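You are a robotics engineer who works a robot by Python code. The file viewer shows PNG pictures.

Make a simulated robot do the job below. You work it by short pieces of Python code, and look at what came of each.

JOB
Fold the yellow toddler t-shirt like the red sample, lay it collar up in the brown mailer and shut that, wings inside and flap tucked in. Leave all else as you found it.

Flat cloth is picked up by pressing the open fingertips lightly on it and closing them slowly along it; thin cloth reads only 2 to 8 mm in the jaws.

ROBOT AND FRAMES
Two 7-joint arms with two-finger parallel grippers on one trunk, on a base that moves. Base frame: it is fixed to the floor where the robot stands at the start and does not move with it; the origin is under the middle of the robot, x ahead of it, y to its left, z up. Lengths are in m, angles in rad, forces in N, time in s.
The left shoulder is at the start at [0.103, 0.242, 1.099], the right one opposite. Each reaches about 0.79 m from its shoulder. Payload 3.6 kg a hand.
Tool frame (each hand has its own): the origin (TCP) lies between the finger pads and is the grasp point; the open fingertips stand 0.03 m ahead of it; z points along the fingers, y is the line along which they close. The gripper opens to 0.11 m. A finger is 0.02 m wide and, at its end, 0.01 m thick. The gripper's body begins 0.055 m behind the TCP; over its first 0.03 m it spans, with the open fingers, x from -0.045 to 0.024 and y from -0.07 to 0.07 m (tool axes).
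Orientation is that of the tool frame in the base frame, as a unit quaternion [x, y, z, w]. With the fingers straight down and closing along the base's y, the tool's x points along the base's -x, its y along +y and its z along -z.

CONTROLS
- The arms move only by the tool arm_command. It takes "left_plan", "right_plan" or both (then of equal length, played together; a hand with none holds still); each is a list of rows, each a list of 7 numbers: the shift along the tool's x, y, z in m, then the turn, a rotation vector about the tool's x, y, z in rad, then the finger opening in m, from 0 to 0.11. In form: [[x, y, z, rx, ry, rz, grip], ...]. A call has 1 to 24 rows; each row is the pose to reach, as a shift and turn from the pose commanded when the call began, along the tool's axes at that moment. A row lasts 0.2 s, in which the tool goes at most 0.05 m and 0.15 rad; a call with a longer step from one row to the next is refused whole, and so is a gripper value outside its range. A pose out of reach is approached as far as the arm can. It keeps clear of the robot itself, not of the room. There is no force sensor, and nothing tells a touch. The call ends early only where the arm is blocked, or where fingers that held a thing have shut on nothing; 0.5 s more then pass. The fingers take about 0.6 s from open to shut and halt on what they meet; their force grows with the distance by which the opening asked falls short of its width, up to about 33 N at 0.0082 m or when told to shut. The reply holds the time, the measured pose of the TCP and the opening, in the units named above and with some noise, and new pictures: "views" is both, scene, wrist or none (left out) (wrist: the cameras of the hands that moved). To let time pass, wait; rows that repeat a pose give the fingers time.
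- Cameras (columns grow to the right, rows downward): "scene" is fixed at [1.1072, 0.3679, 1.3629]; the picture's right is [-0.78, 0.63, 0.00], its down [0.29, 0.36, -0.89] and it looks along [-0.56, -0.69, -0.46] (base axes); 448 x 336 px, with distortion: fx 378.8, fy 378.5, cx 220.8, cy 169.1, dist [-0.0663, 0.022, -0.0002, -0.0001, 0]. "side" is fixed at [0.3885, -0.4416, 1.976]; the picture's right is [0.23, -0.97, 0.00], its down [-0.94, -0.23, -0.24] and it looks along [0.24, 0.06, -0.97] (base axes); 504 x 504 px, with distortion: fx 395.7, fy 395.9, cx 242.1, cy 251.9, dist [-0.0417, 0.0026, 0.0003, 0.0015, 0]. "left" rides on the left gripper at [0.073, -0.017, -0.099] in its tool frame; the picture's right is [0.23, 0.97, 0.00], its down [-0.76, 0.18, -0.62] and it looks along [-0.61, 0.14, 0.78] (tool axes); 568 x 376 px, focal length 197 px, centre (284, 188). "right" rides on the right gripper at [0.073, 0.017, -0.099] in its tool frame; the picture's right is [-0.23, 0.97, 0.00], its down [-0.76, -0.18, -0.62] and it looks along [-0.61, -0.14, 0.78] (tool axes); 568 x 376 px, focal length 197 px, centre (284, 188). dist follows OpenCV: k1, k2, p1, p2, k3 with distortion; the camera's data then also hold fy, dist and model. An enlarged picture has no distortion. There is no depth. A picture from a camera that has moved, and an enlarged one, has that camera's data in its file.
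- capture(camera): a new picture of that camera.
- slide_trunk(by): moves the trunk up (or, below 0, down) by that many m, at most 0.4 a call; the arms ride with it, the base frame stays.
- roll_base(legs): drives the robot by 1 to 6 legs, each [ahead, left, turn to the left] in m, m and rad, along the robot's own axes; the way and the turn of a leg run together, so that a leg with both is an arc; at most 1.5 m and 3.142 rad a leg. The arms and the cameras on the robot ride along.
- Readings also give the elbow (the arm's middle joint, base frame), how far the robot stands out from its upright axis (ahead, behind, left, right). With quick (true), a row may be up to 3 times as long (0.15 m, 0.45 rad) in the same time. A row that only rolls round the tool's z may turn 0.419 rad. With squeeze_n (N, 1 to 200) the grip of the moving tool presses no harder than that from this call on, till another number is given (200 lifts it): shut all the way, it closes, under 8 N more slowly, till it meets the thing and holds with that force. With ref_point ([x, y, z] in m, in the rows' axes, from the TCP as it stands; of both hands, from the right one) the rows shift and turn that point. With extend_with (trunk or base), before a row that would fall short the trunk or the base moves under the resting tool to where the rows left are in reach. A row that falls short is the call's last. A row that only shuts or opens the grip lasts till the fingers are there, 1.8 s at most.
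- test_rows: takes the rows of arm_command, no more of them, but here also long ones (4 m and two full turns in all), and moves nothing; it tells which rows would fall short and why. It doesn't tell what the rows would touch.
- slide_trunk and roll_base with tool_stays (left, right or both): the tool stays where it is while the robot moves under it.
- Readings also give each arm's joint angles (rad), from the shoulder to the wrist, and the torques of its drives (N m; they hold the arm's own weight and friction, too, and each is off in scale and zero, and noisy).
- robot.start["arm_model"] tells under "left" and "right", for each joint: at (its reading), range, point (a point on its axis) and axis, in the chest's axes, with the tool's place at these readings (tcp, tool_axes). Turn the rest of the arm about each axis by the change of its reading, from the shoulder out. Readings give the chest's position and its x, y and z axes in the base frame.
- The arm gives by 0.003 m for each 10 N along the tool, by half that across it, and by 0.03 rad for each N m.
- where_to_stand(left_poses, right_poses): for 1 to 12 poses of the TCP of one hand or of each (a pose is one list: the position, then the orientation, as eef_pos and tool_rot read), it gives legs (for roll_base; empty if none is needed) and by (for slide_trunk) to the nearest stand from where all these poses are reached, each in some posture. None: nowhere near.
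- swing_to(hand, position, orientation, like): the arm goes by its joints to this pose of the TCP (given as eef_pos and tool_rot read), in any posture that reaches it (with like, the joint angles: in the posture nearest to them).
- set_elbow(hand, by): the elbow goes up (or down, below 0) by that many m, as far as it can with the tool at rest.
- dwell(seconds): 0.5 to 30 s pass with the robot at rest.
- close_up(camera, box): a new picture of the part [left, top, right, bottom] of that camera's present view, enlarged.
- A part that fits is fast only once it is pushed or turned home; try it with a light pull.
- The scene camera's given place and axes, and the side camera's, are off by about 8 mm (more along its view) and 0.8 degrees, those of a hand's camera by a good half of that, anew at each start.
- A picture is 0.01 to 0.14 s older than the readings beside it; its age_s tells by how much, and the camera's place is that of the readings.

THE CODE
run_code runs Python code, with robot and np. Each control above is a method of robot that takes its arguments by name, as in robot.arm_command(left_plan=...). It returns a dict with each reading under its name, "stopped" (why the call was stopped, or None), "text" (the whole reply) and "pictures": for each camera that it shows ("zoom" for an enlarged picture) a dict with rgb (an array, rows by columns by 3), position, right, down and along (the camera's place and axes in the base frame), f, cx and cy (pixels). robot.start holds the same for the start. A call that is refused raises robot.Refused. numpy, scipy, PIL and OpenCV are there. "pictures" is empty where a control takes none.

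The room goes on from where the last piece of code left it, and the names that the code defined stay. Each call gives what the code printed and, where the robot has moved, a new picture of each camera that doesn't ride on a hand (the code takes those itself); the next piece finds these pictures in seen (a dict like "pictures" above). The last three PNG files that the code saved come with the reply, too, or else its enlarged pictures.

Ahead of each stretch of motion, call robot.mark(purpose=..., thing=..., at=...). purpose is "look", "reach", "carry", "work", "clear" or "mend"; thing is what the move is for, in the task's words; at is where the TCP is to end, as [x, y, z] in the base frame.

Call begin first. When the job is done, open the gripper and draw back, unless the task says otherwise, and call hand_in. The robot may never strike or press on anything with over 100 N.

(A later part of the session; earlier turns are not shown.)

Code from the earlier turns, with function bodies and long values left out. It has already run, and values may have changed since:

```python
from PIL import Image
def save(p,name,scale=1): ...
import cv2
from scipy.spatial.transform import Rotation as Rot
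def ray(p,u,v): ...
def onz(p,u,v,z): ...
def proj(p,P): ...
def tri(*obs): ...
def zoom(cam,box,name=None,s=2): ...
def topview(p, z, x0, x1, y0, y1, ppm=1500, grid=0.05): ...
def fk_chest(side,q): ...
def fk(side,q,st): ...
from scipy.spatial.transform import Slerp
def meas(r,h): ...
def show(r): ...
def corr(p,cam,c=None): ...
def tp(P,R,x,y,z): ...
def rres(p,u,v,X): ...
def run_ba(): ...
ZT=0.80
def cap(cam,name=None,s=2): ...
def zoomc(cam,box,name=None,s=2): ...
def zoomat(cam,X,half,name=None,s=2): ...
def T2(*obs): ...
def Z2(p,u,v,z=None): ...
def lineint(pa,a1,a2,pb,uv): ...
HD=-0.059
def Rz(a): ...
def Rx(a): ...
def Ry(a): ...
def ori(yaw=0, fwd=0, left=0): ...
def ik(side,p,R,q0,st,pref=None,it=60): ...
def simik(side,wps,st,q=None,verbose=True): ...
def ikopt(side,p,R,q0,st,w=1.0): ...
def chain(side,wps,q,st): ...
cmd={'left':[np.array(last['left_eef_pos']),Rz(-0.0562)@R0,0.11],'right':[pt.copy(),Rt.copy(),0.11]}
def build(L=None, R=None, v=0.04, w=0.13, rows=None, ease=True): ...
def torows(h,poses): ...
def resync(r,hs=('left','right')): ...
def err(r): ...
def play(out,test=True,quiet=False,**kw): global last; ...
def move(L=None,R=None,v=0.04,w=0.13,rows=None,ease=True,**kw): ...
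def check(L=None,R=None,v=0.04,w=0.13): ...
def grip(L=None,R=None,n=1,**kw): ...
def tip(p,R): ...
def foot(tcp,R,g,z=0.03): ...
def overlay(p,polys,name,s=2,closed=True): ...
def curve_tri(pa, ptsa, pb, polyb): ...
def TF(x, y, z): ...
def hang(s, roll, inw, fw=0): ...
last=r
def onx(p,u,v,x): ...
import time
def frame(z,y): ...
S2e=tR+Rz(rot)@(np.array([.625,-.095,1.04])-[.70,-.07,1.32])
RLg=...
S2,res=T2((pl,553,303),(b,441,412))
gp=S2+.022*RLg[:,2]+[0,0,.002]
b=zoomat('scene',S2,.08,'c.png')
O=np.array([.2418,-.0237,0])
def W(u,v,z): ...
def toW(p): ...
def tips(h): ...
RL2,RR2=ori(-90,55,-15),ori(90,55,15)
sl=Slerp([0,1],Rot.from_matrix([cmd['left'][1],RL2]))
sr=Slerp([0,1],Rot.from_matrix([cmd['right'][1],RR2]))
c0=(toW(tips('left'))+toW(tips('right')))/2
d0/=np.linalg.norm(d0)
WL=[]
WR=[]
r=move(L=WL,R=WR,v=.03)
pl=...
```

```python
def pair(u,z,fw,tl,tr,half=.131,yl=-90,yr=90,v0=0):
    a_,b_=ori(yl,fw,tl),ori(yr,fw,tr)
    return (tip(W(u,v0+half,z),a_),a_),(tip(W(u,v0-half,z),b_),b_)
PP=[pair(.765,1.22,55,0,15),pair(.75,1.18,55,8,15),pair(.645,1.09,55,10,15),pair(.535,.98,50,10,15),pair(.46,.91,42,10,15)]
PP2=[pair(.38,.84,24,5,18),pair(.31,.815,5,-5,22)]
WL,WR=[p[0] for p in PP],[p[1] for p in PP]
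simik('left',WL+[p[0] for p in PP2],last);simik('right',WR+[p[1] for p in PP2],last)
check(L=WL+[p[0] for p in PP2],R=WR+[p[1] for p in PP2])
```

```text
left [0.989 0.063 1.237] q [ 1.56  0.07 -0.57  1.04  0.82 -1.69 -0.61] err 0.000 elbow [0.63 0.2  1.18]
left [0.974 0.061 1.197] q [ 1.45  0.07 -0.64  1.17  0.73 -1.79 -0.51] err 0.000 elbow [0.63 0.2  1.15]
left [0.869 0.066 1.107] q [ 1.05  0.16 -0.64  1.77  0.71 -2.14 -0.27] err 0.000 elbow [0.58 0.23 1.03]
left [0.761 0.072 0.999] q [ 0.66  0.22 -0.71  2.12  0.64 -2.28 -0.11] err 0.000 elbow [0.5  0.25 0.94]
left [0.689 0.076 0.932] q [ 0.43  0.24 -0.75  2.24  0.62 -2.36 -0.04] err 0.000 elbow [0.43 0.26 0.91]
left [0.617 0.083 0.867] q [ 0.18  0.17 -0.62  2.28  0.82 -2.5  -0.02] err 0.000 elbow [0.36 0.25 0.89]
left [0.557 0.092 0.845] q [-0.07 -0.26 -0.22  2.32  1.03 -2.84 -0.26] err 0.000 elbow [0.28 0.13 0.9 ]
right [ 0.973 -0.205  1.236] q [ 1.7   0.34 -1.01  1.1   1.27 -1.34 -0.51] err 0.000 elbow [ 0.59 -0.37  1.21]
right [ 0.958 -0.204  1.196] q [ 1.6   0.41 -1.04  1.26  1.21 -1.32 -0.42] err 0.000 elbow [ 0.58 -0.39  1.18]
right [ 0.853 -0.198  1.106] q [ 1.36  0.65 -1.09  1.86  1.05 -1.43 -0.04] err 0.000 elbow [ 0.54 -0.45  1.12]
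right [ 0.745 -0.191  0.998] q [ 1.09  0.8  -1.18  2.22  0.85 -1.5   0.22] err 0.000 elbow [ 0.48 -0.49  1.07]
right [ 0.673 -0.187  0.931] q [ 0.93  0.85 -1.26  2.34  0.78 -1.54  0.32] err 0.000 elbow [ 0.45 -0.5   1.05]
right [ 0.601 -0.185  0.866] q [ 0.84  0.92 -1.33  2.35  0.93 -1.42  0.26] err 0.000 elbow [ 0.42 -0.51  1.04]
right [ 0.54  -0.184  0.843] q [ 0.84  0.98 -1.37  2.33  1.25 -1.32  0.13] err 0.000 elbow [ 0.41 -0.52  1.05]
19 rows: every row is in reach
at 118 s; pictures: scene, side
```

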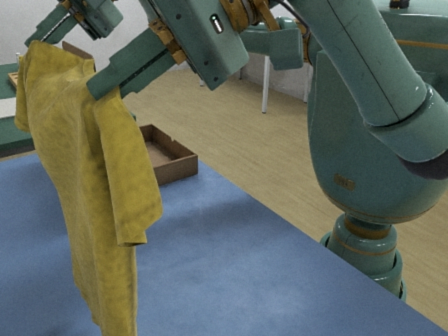

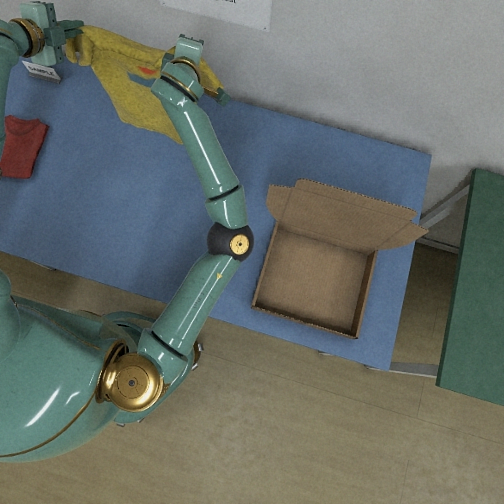

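```python
robot.mark(purpose='carry',thing='yellow toddler t-shirt',at=PP2[-1][0][0].tolist())
r=robot.set_elbow(hand='left',by=0.08);last=r;err(r);print(r['left_elbow'])
r=move(L=WL,R=WR,v=.036)
if r:
    print(last['left_elbow'],last['right_elbow'])
    a=zoomc('side',[30,70,250,290],'a.png');b=zoomc('scene',[90,100,400,336],'b.png');pl=cap('left','c.png')
```

```text
left at [0.9636 0.0685 1.2768] d(mm) [-0.7 -2.   0.5] dR [-0.002 -0.003 -0.004] open 0.0025 q [ 1.84  0.41 -1.16  1.18  1.43 -1.36 -0.42] tau [17.39, -0.06, 6.87, 0.92]
right at [ 0.9478 -0.2025  1.2775] d(mm) [-0.4 -0.2  1.2] dR [ 0.005  0.002 -0.001] open 0.0027 q [ 1.76  0.36 -1.    1.18  1.35 -1.47 -0.42] tau [18.6, -0.49, 5.77, 1.92]
[0.6189, 0.2941, 1.251]
t 124.1 rows 14
left at [0.6869 0.075  0.9329] d(mm) [-1.6 -1.4  1. ] dR [-0.001 -0.005 -0.007] open 0.0025 q [ 1.37  0.56 -1.73  2.25  1.2  -2.2   0.87] tau [11.52, 0.14, 6.51, 2.0]
right at [ 0.6722 -0.1876  0.9329] d(mm) [-0.9 -0.1  1.5] dR [ 0.005  0.    -0.002] open 0.0027 q [ 0.9   0.85 -1.23  2.35  0.78 -1.55  0.3 ] tau [10.11, 2.19, 5.88, 3.06]
[0.59, 0.3391, 1.1051] [0.4461, -0.4972, 1.046]
at 124 s; pictures: scene, side, a.png, b.png, c.png
```

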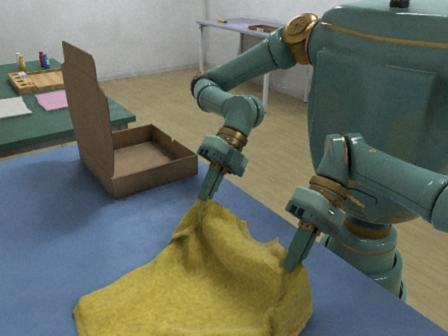

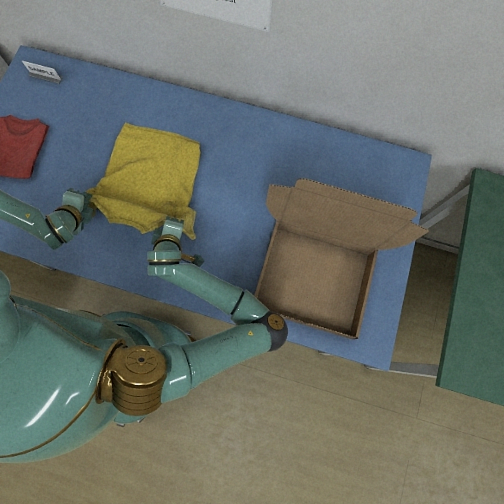

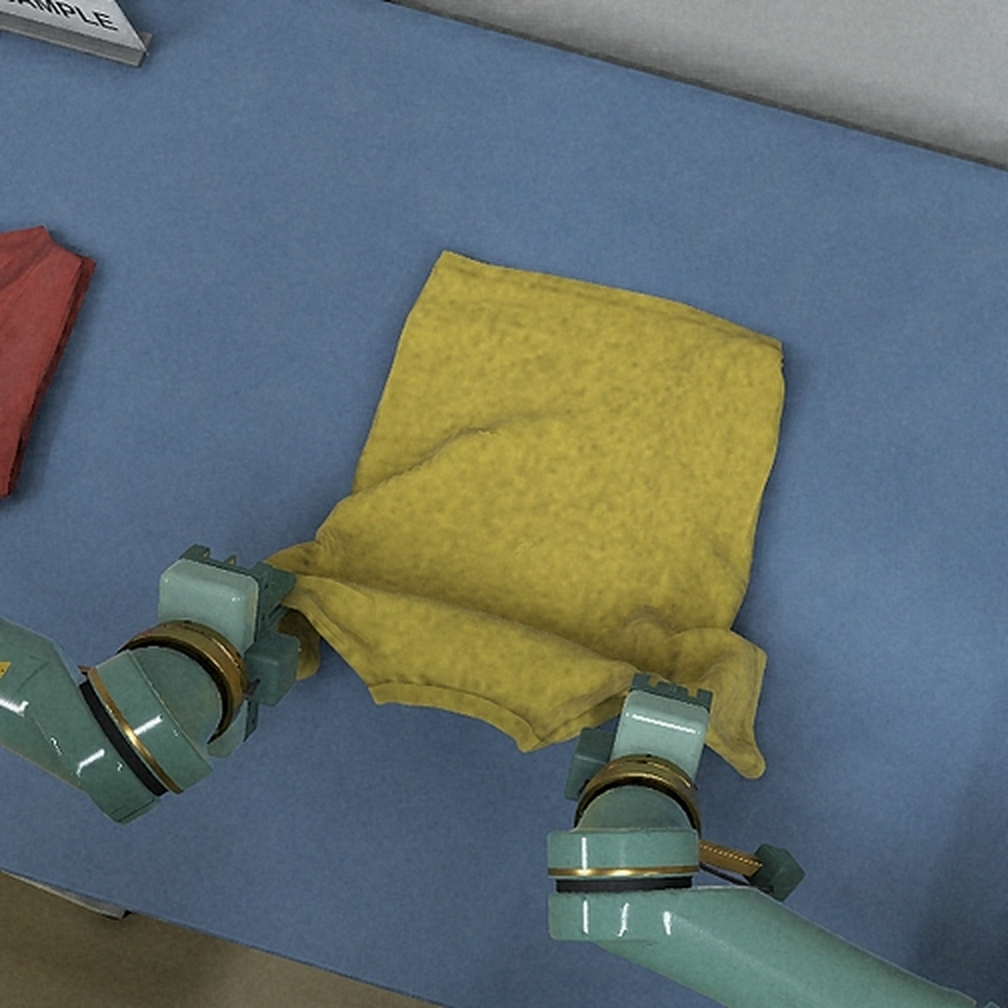

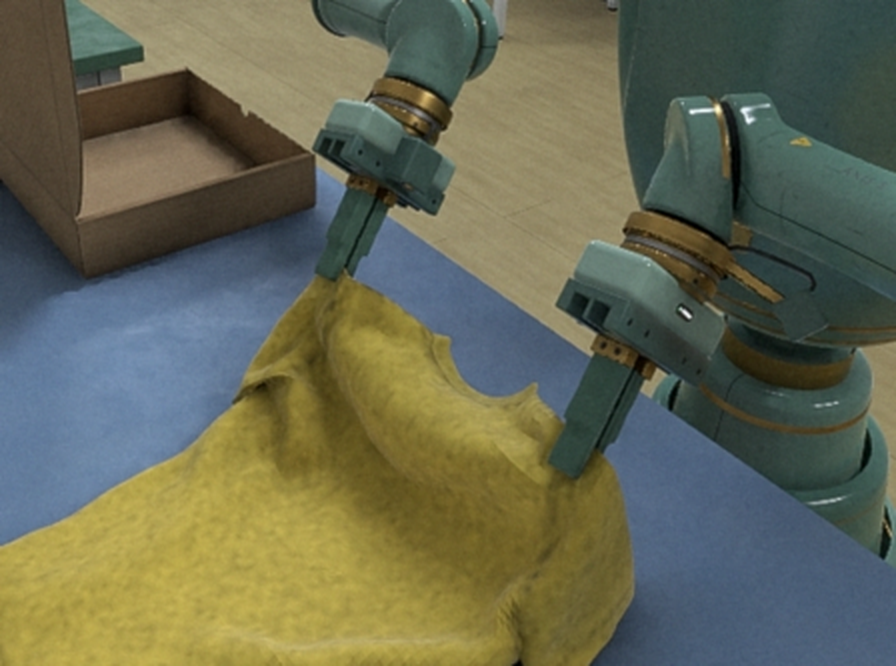

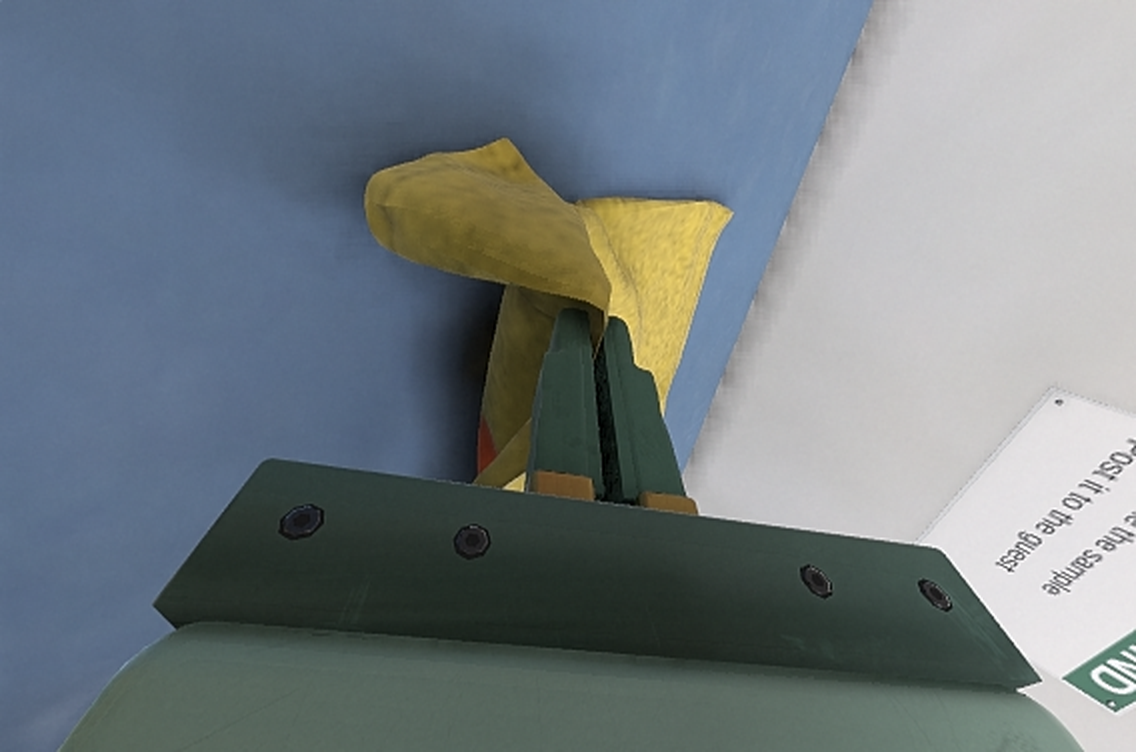

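```python
pr=cap('right','a.png');a2=zoomc('side',[60,160,150,250],'b.png');b2=zoomc('scene',[240,250,360,336],'c.png')
print('hem',toW(Z2(a,444,252,.803)),toW(Z2(a,782,343,.805)))
```

```text
hem [0.7682 0.1691 0.803 ] [ 0.7685 -0.094   0.805 ]
at 124 s; pictures: a.png, b.png, c.png
```

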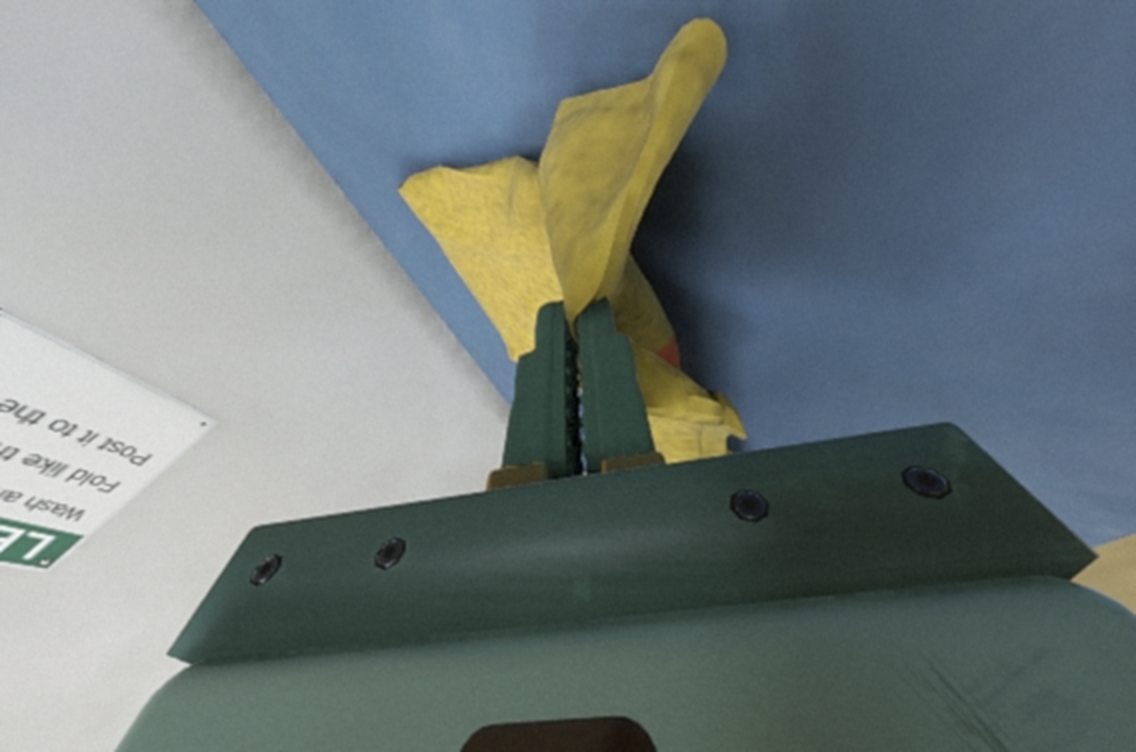

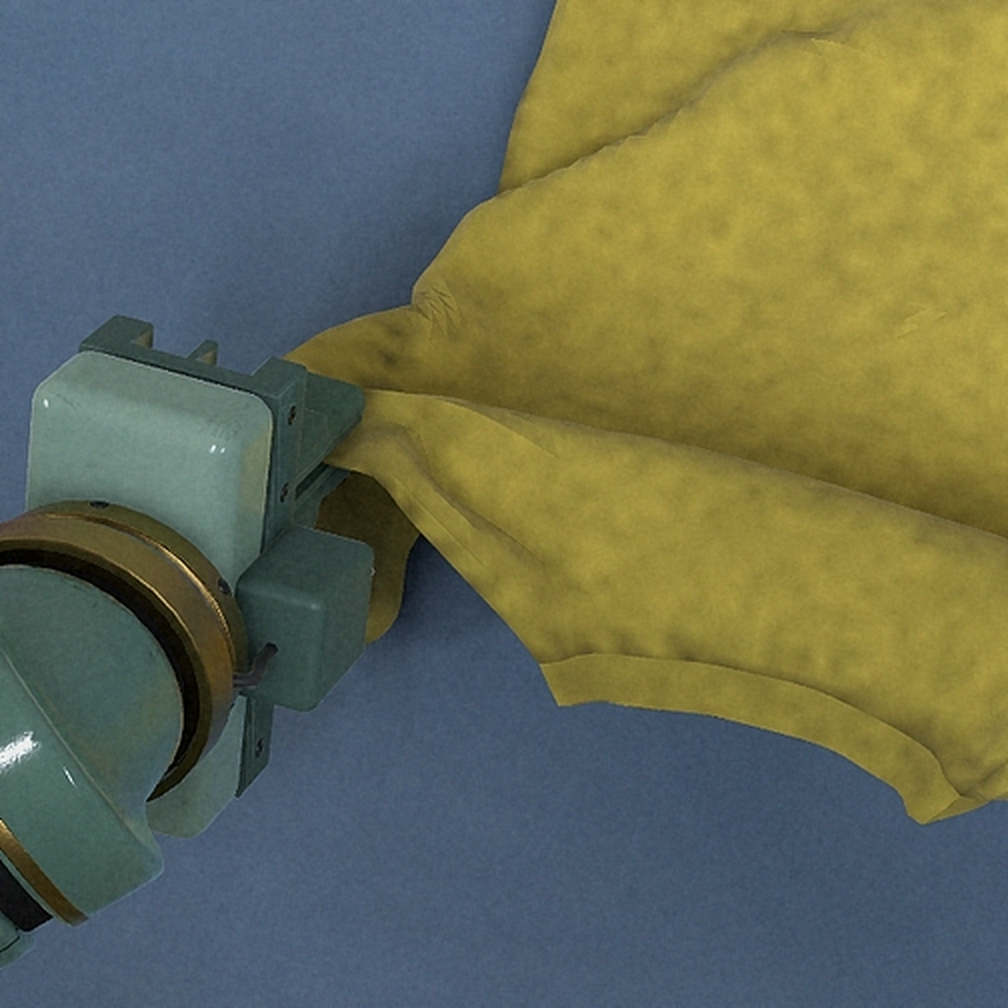

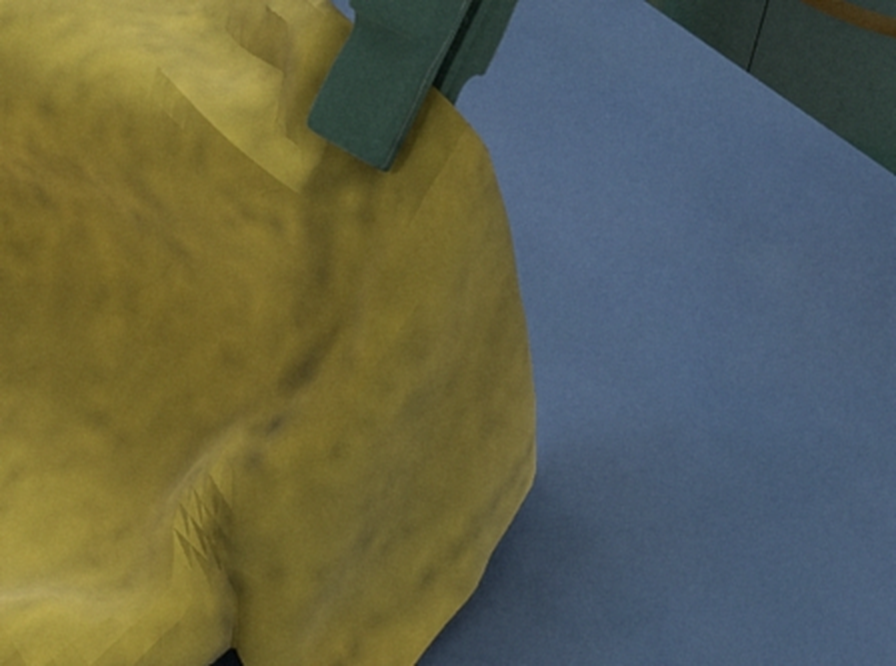

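```python
def two(u,z,fw,tl,tr,vl,vr):
    a_,b_=ori(-90,fw,tl),ori(90,fw,tr)
    return (tip(W(u,vl,z),a_),a_),(tip(W(u,vr,z),b_),b_)
PP2=[two(.42,.888,38,14,15,.112,-.131),two(.385,.848,28,14,15,.088,-.131),two(.352,.825,16,6,18,.105,-.126),two(.31,.816,5,-5,22,.141,-.121)]
WL,WR=[p[0] for p in PP2],[p[1] for p in PP2]
check(L=WL,R=WR,v=.02)
r=move(L=WL,R=WR,v=.02)
if r:
    print(last['left_elbow'],last['right_elbow'])
    a=zoomc('side',[30,100,230,300],'a.png');pl=cap('left','b.png');pr=cap('right','c.png')
```

```text
10 rows: every row is in reach
t 127.6 rows 10
left at [0.5566 0.1019 0.8468] d(mm) [-0.5  0.4  1. ] dR [ 0.002  0.002 -0.002] open 0.0025 q [ 1.05  0.81 -1.55  2.33  1.4  -1.76  0.5 ] tau [8.33, 2.04, 5.13, 3.54]
right at [ 0.5409 -0.1735  0.8462] d(mm) [-0.   0.3  2.5] dR [0.002 0.002 0.005] open 0.0027 q [ 0.83  0.94 -1.34  2.33  1.26 -1.37  0.15] tau [7.53, 3.24, 4.58, 4.33]
[0.519, 0.4069, 1.0581] [0.418, -0.513, 1.046]
at 128 s; pictures: scene, side, a.png, b.png, c.png
```

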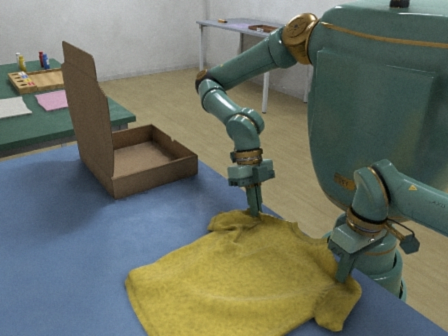

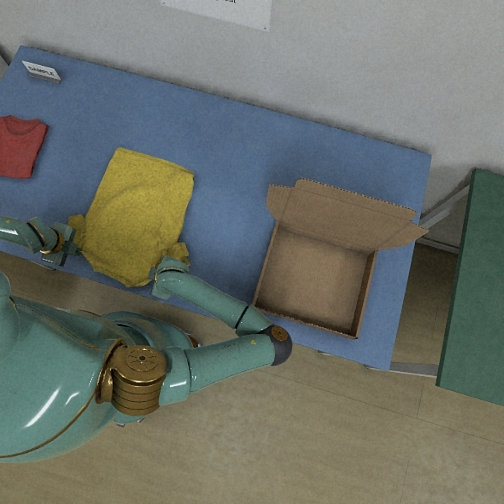

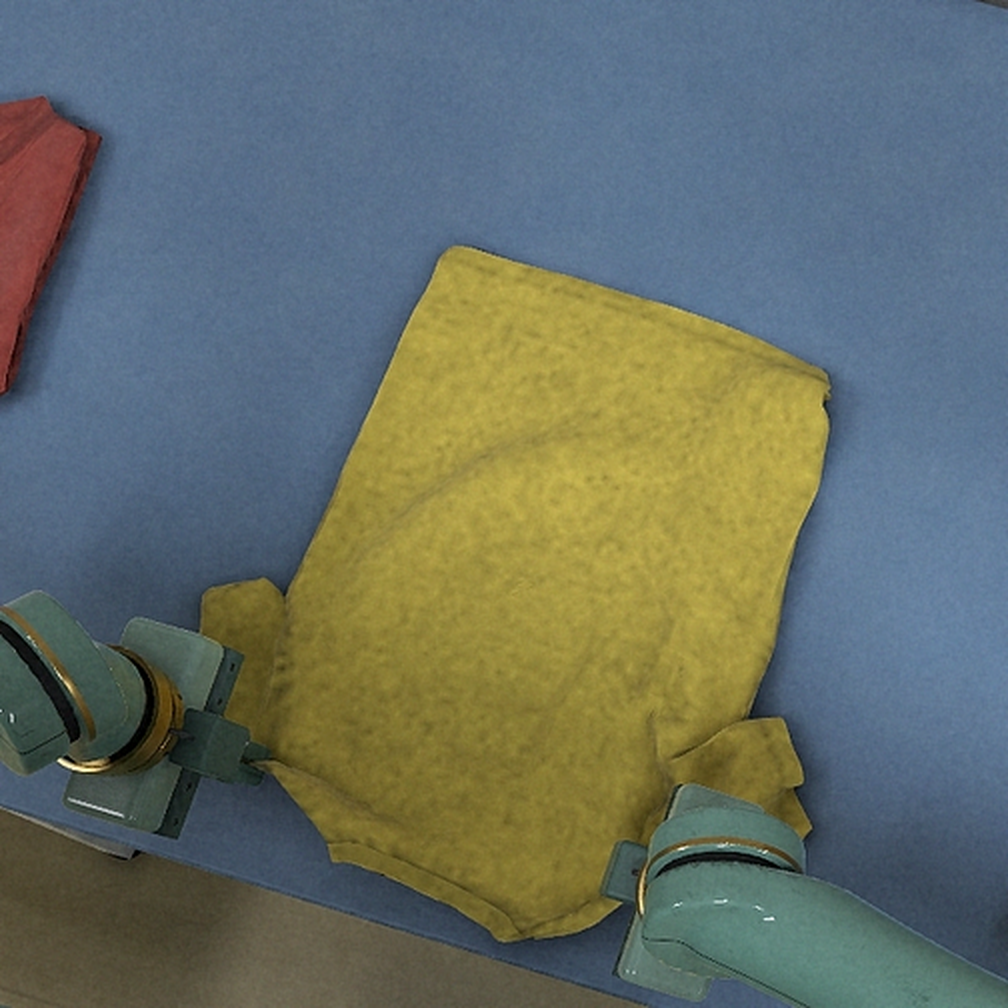

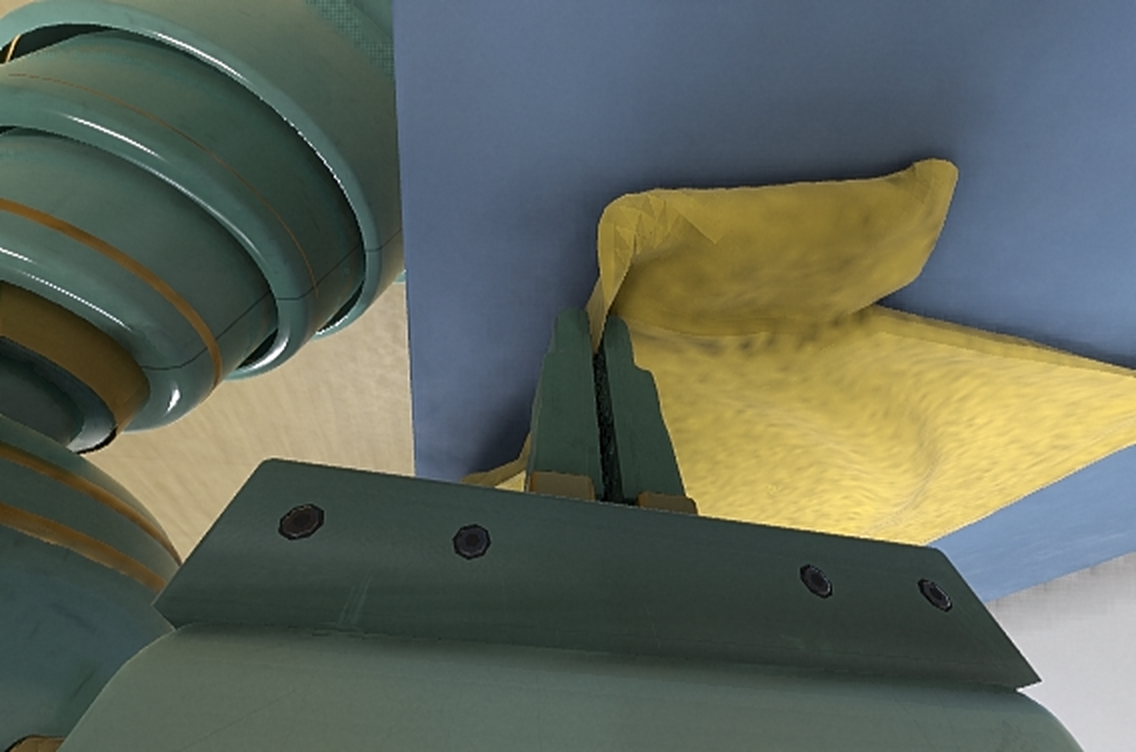

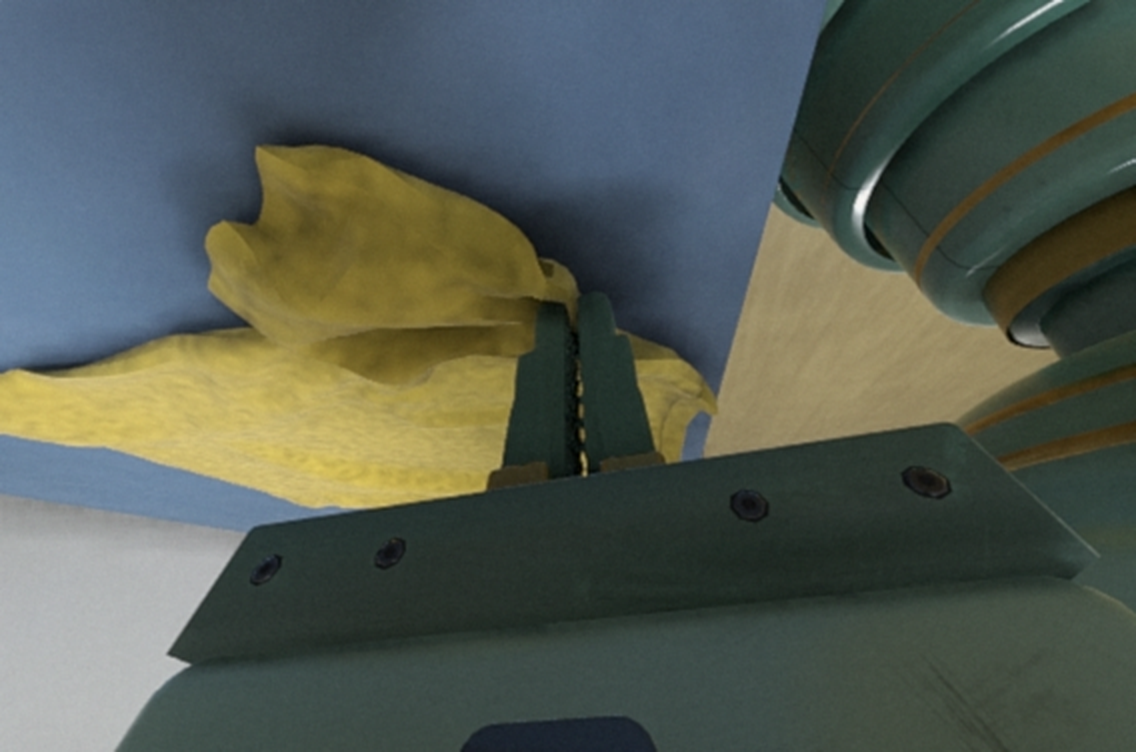

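```python
robot.mark(purpose='clear',thing='yellow toddler t-shirt',at=W(.40,.25,.95).tolist())
r=grip(L=.035,R=.035,quiet=True)
a_,b_=ori(-70,0,-8),ori(70,0,8)
WL=[(cmd['left'][0]+[-.003,0,.04],),(tip(W(.39,.245,.915),a_),a_,.04)]
WR=[(cmd['right'][0]+[-.003,0,.04],),(tip(W(.39,-.26,.915),b_),b_,.04)]
r=move(L=WL,R=WR,v=.035)
def topW(p,u0,u1,v0,v1,z=None,ppm=1800,grid=.05,name=None):
    z=ZT+.004 if z is None else z
    H=int((u1-u0)*ppm);Wd=int((v1-v0)*ppm)
    U=u1-(np.arange(H)+.5)/ppm;V=v1-(np.arange(Wd)+.5)/ppm
    P=np.stack([np.repeat(U[:,None],Wd,1),np.repeat(V[None],H,0),np.full((H,Wd),z)],-1)@Rz(HD).T+O
    uv=proj(p,P).astype(np.float32)
    im=cv2.remap(p['rgb'].astype(np.uint8),uv[...,0],uv[...,1],cv2.INTER_CUBIC);ov=im.copy()
    for x in np.arange(np.ceil(u0/grid)*grid,u1,grid):
        r_=int((u1-x)*ppm);cv2.line(ov,(0,r_),(Wd,r_),(255,255,255),1)
    for y in np.arange(np.ceil(v0/grid)*grid,v1,grid):
        c_=int((v1-y)*ppm);cv2.line(ov,(c_,0),(c_,H),(255,255,255),1)
    im=cv2.addWeighted(im,.78,ov,.22,0)
    for x in np.arange(np.ceil(u0/grid)*grid,u1,grid): cv2.putText(im,'%.2f'%x,(2,int((u1-x)*ppm)-2),0,.42,(255,255,255),1,cv2.LINE_AA)
    for y in np.arange(np.ceil(v0/grid)*grid,v1,grid): cv2.putText(im,'%.2f'%y,(int((v1-y)*ppm)+2,12),0,.42,(255,255,255),1,cv2.LINE_AA)
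    if name: Image.fromarray(im).save(name)
    return im
a=zoomc('side',[45,130,220,305]);topW(a,.22,.76,-.28,.30,name='a.png');pl=cap('left','b.png');pr=cap('right','c.png')
```

```text
t 130.7 rows 6
left at [0.6453 0.2021 0.946 ] d(mm) [-0.5  0.1  1.3] dR [-0.    -0.002 -0.003] open 0.0384 q [ 1.3   1.12 -1.33  2.17  1.96 -1.73  0.33] tau [10.0, 2.1, 6.52, 1.21]
right at [ 0.6156 -0.3106  0.9468] d(mm) [ 0.1 -0.2  2.1] dR [0.004 0.001 0.007] open 0.0407 q [ 1.23  1.14 -1.25  2.16  1.97 -1.76  0.3 ] tau [9.53, 2.55, 5.95, 1.6]
at 131 s; pictures: scene, side, a.png, b.png, c.png
```

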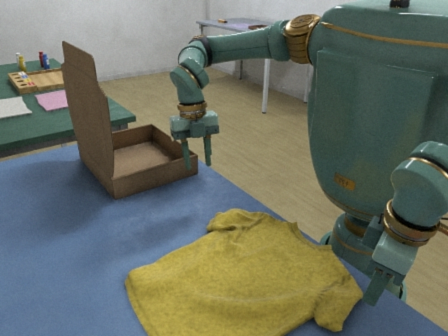

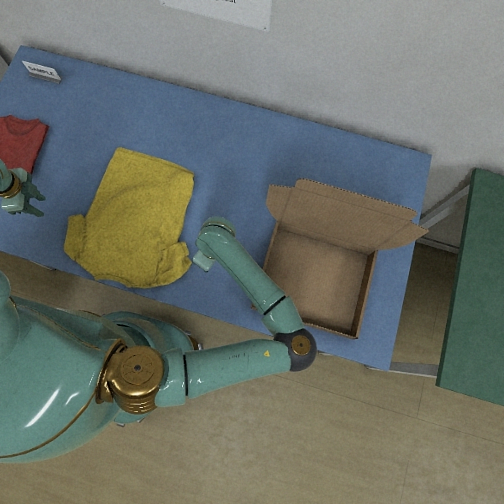

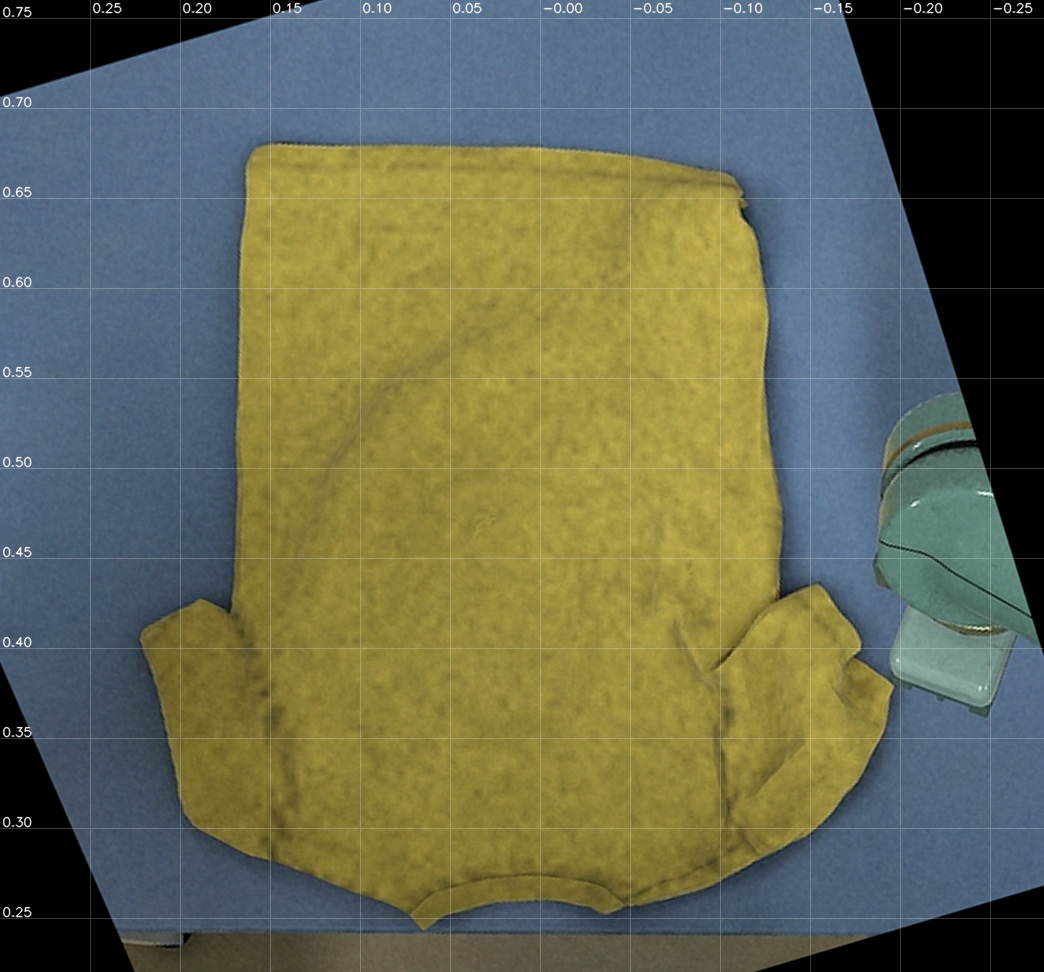

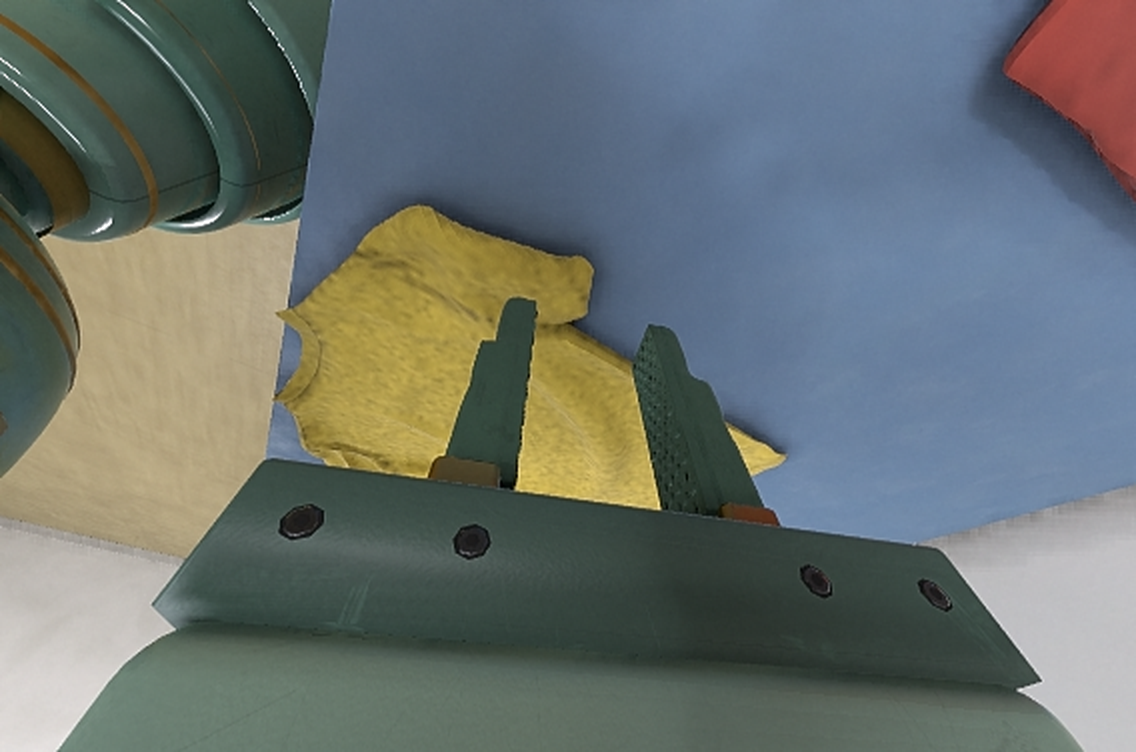

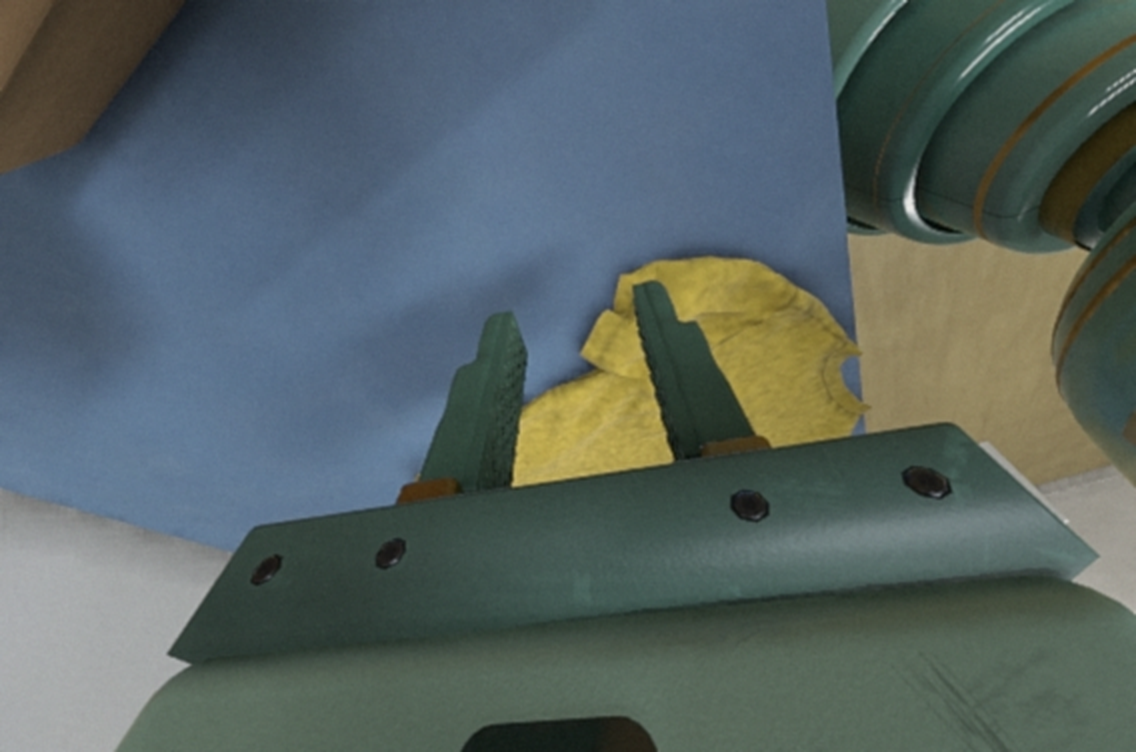

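```python
b1=zoomat('scene',W(.60,-.11,.805),.075,'a.png');b2=zoomat('scene',W(.37,.19,.805),.07,'b.png');b3=zoomat('scene',W(.37,-.14,.805),.07,'c.png')
```

```text
at 131 s; pictures: a.png, b.png, c.png
```

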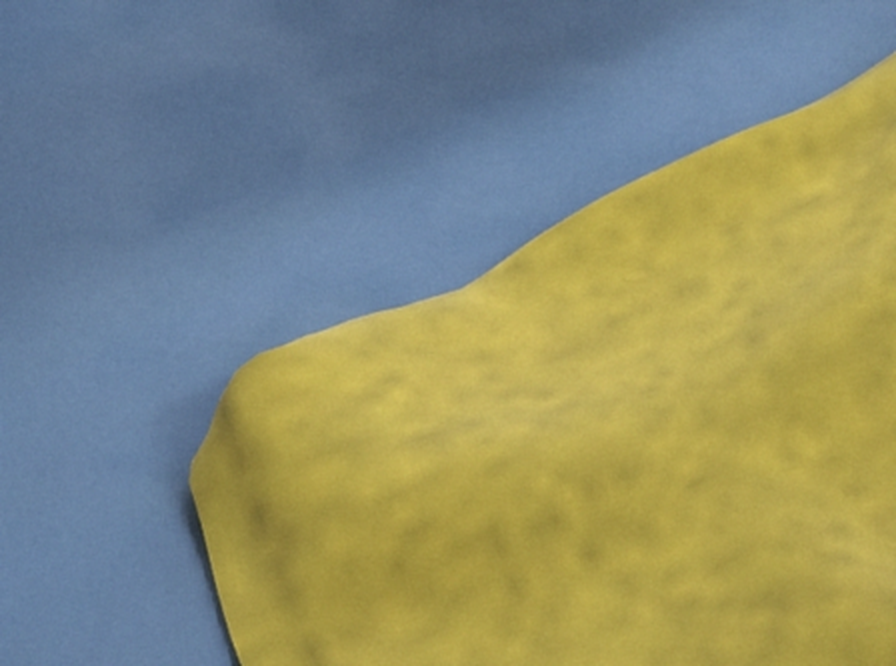

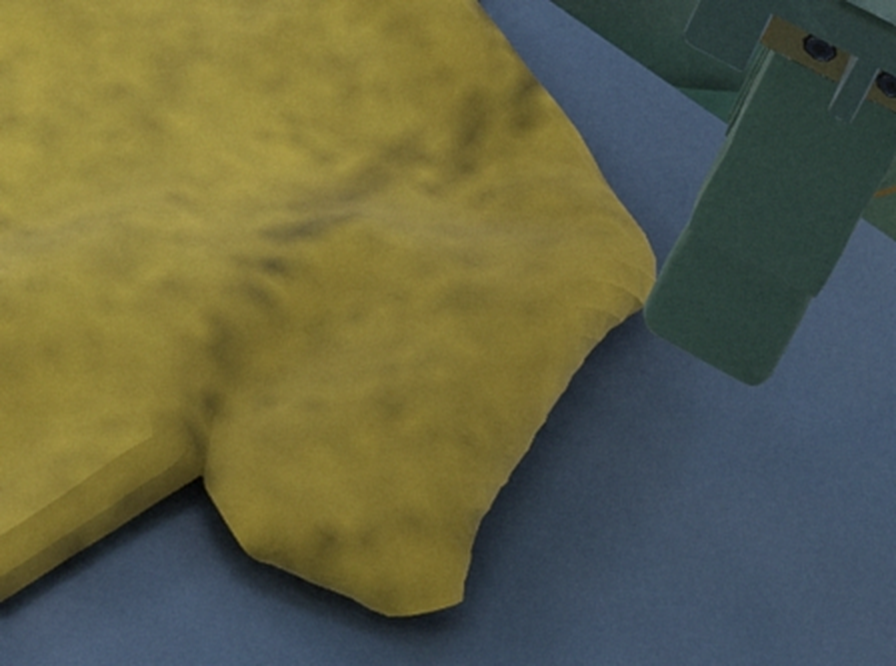

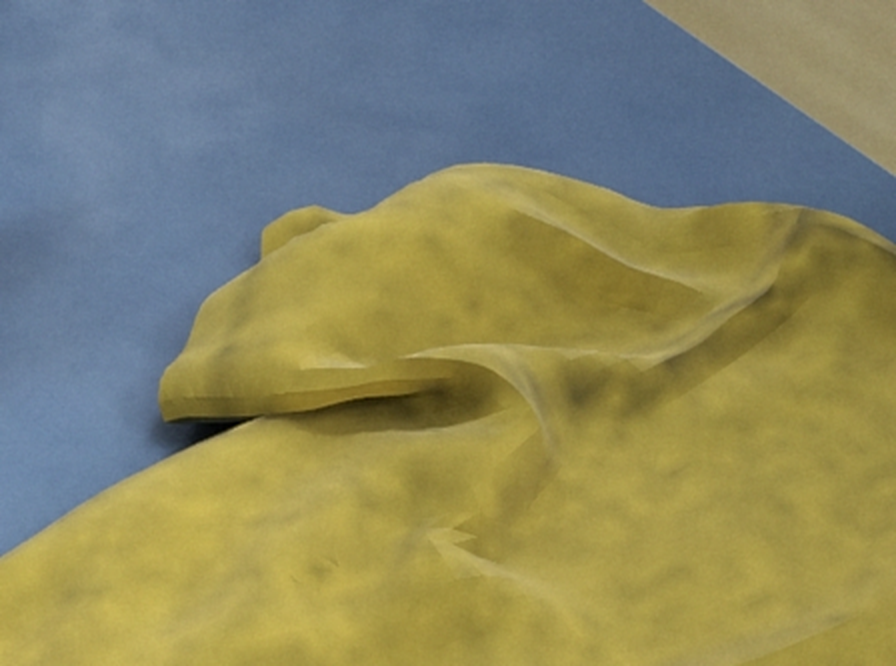

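```python
a1=zoomat('side',W(.57,-.09,.805),.12,'a.png');l1=zoomat('left',W(.36,.18,.805),.08,'b.png');a3=zoomat('side',W(.37,-.11,.805),.12,'c.png')
```

```text
at 131 s; pictures: a.png, b.png, c.png
```

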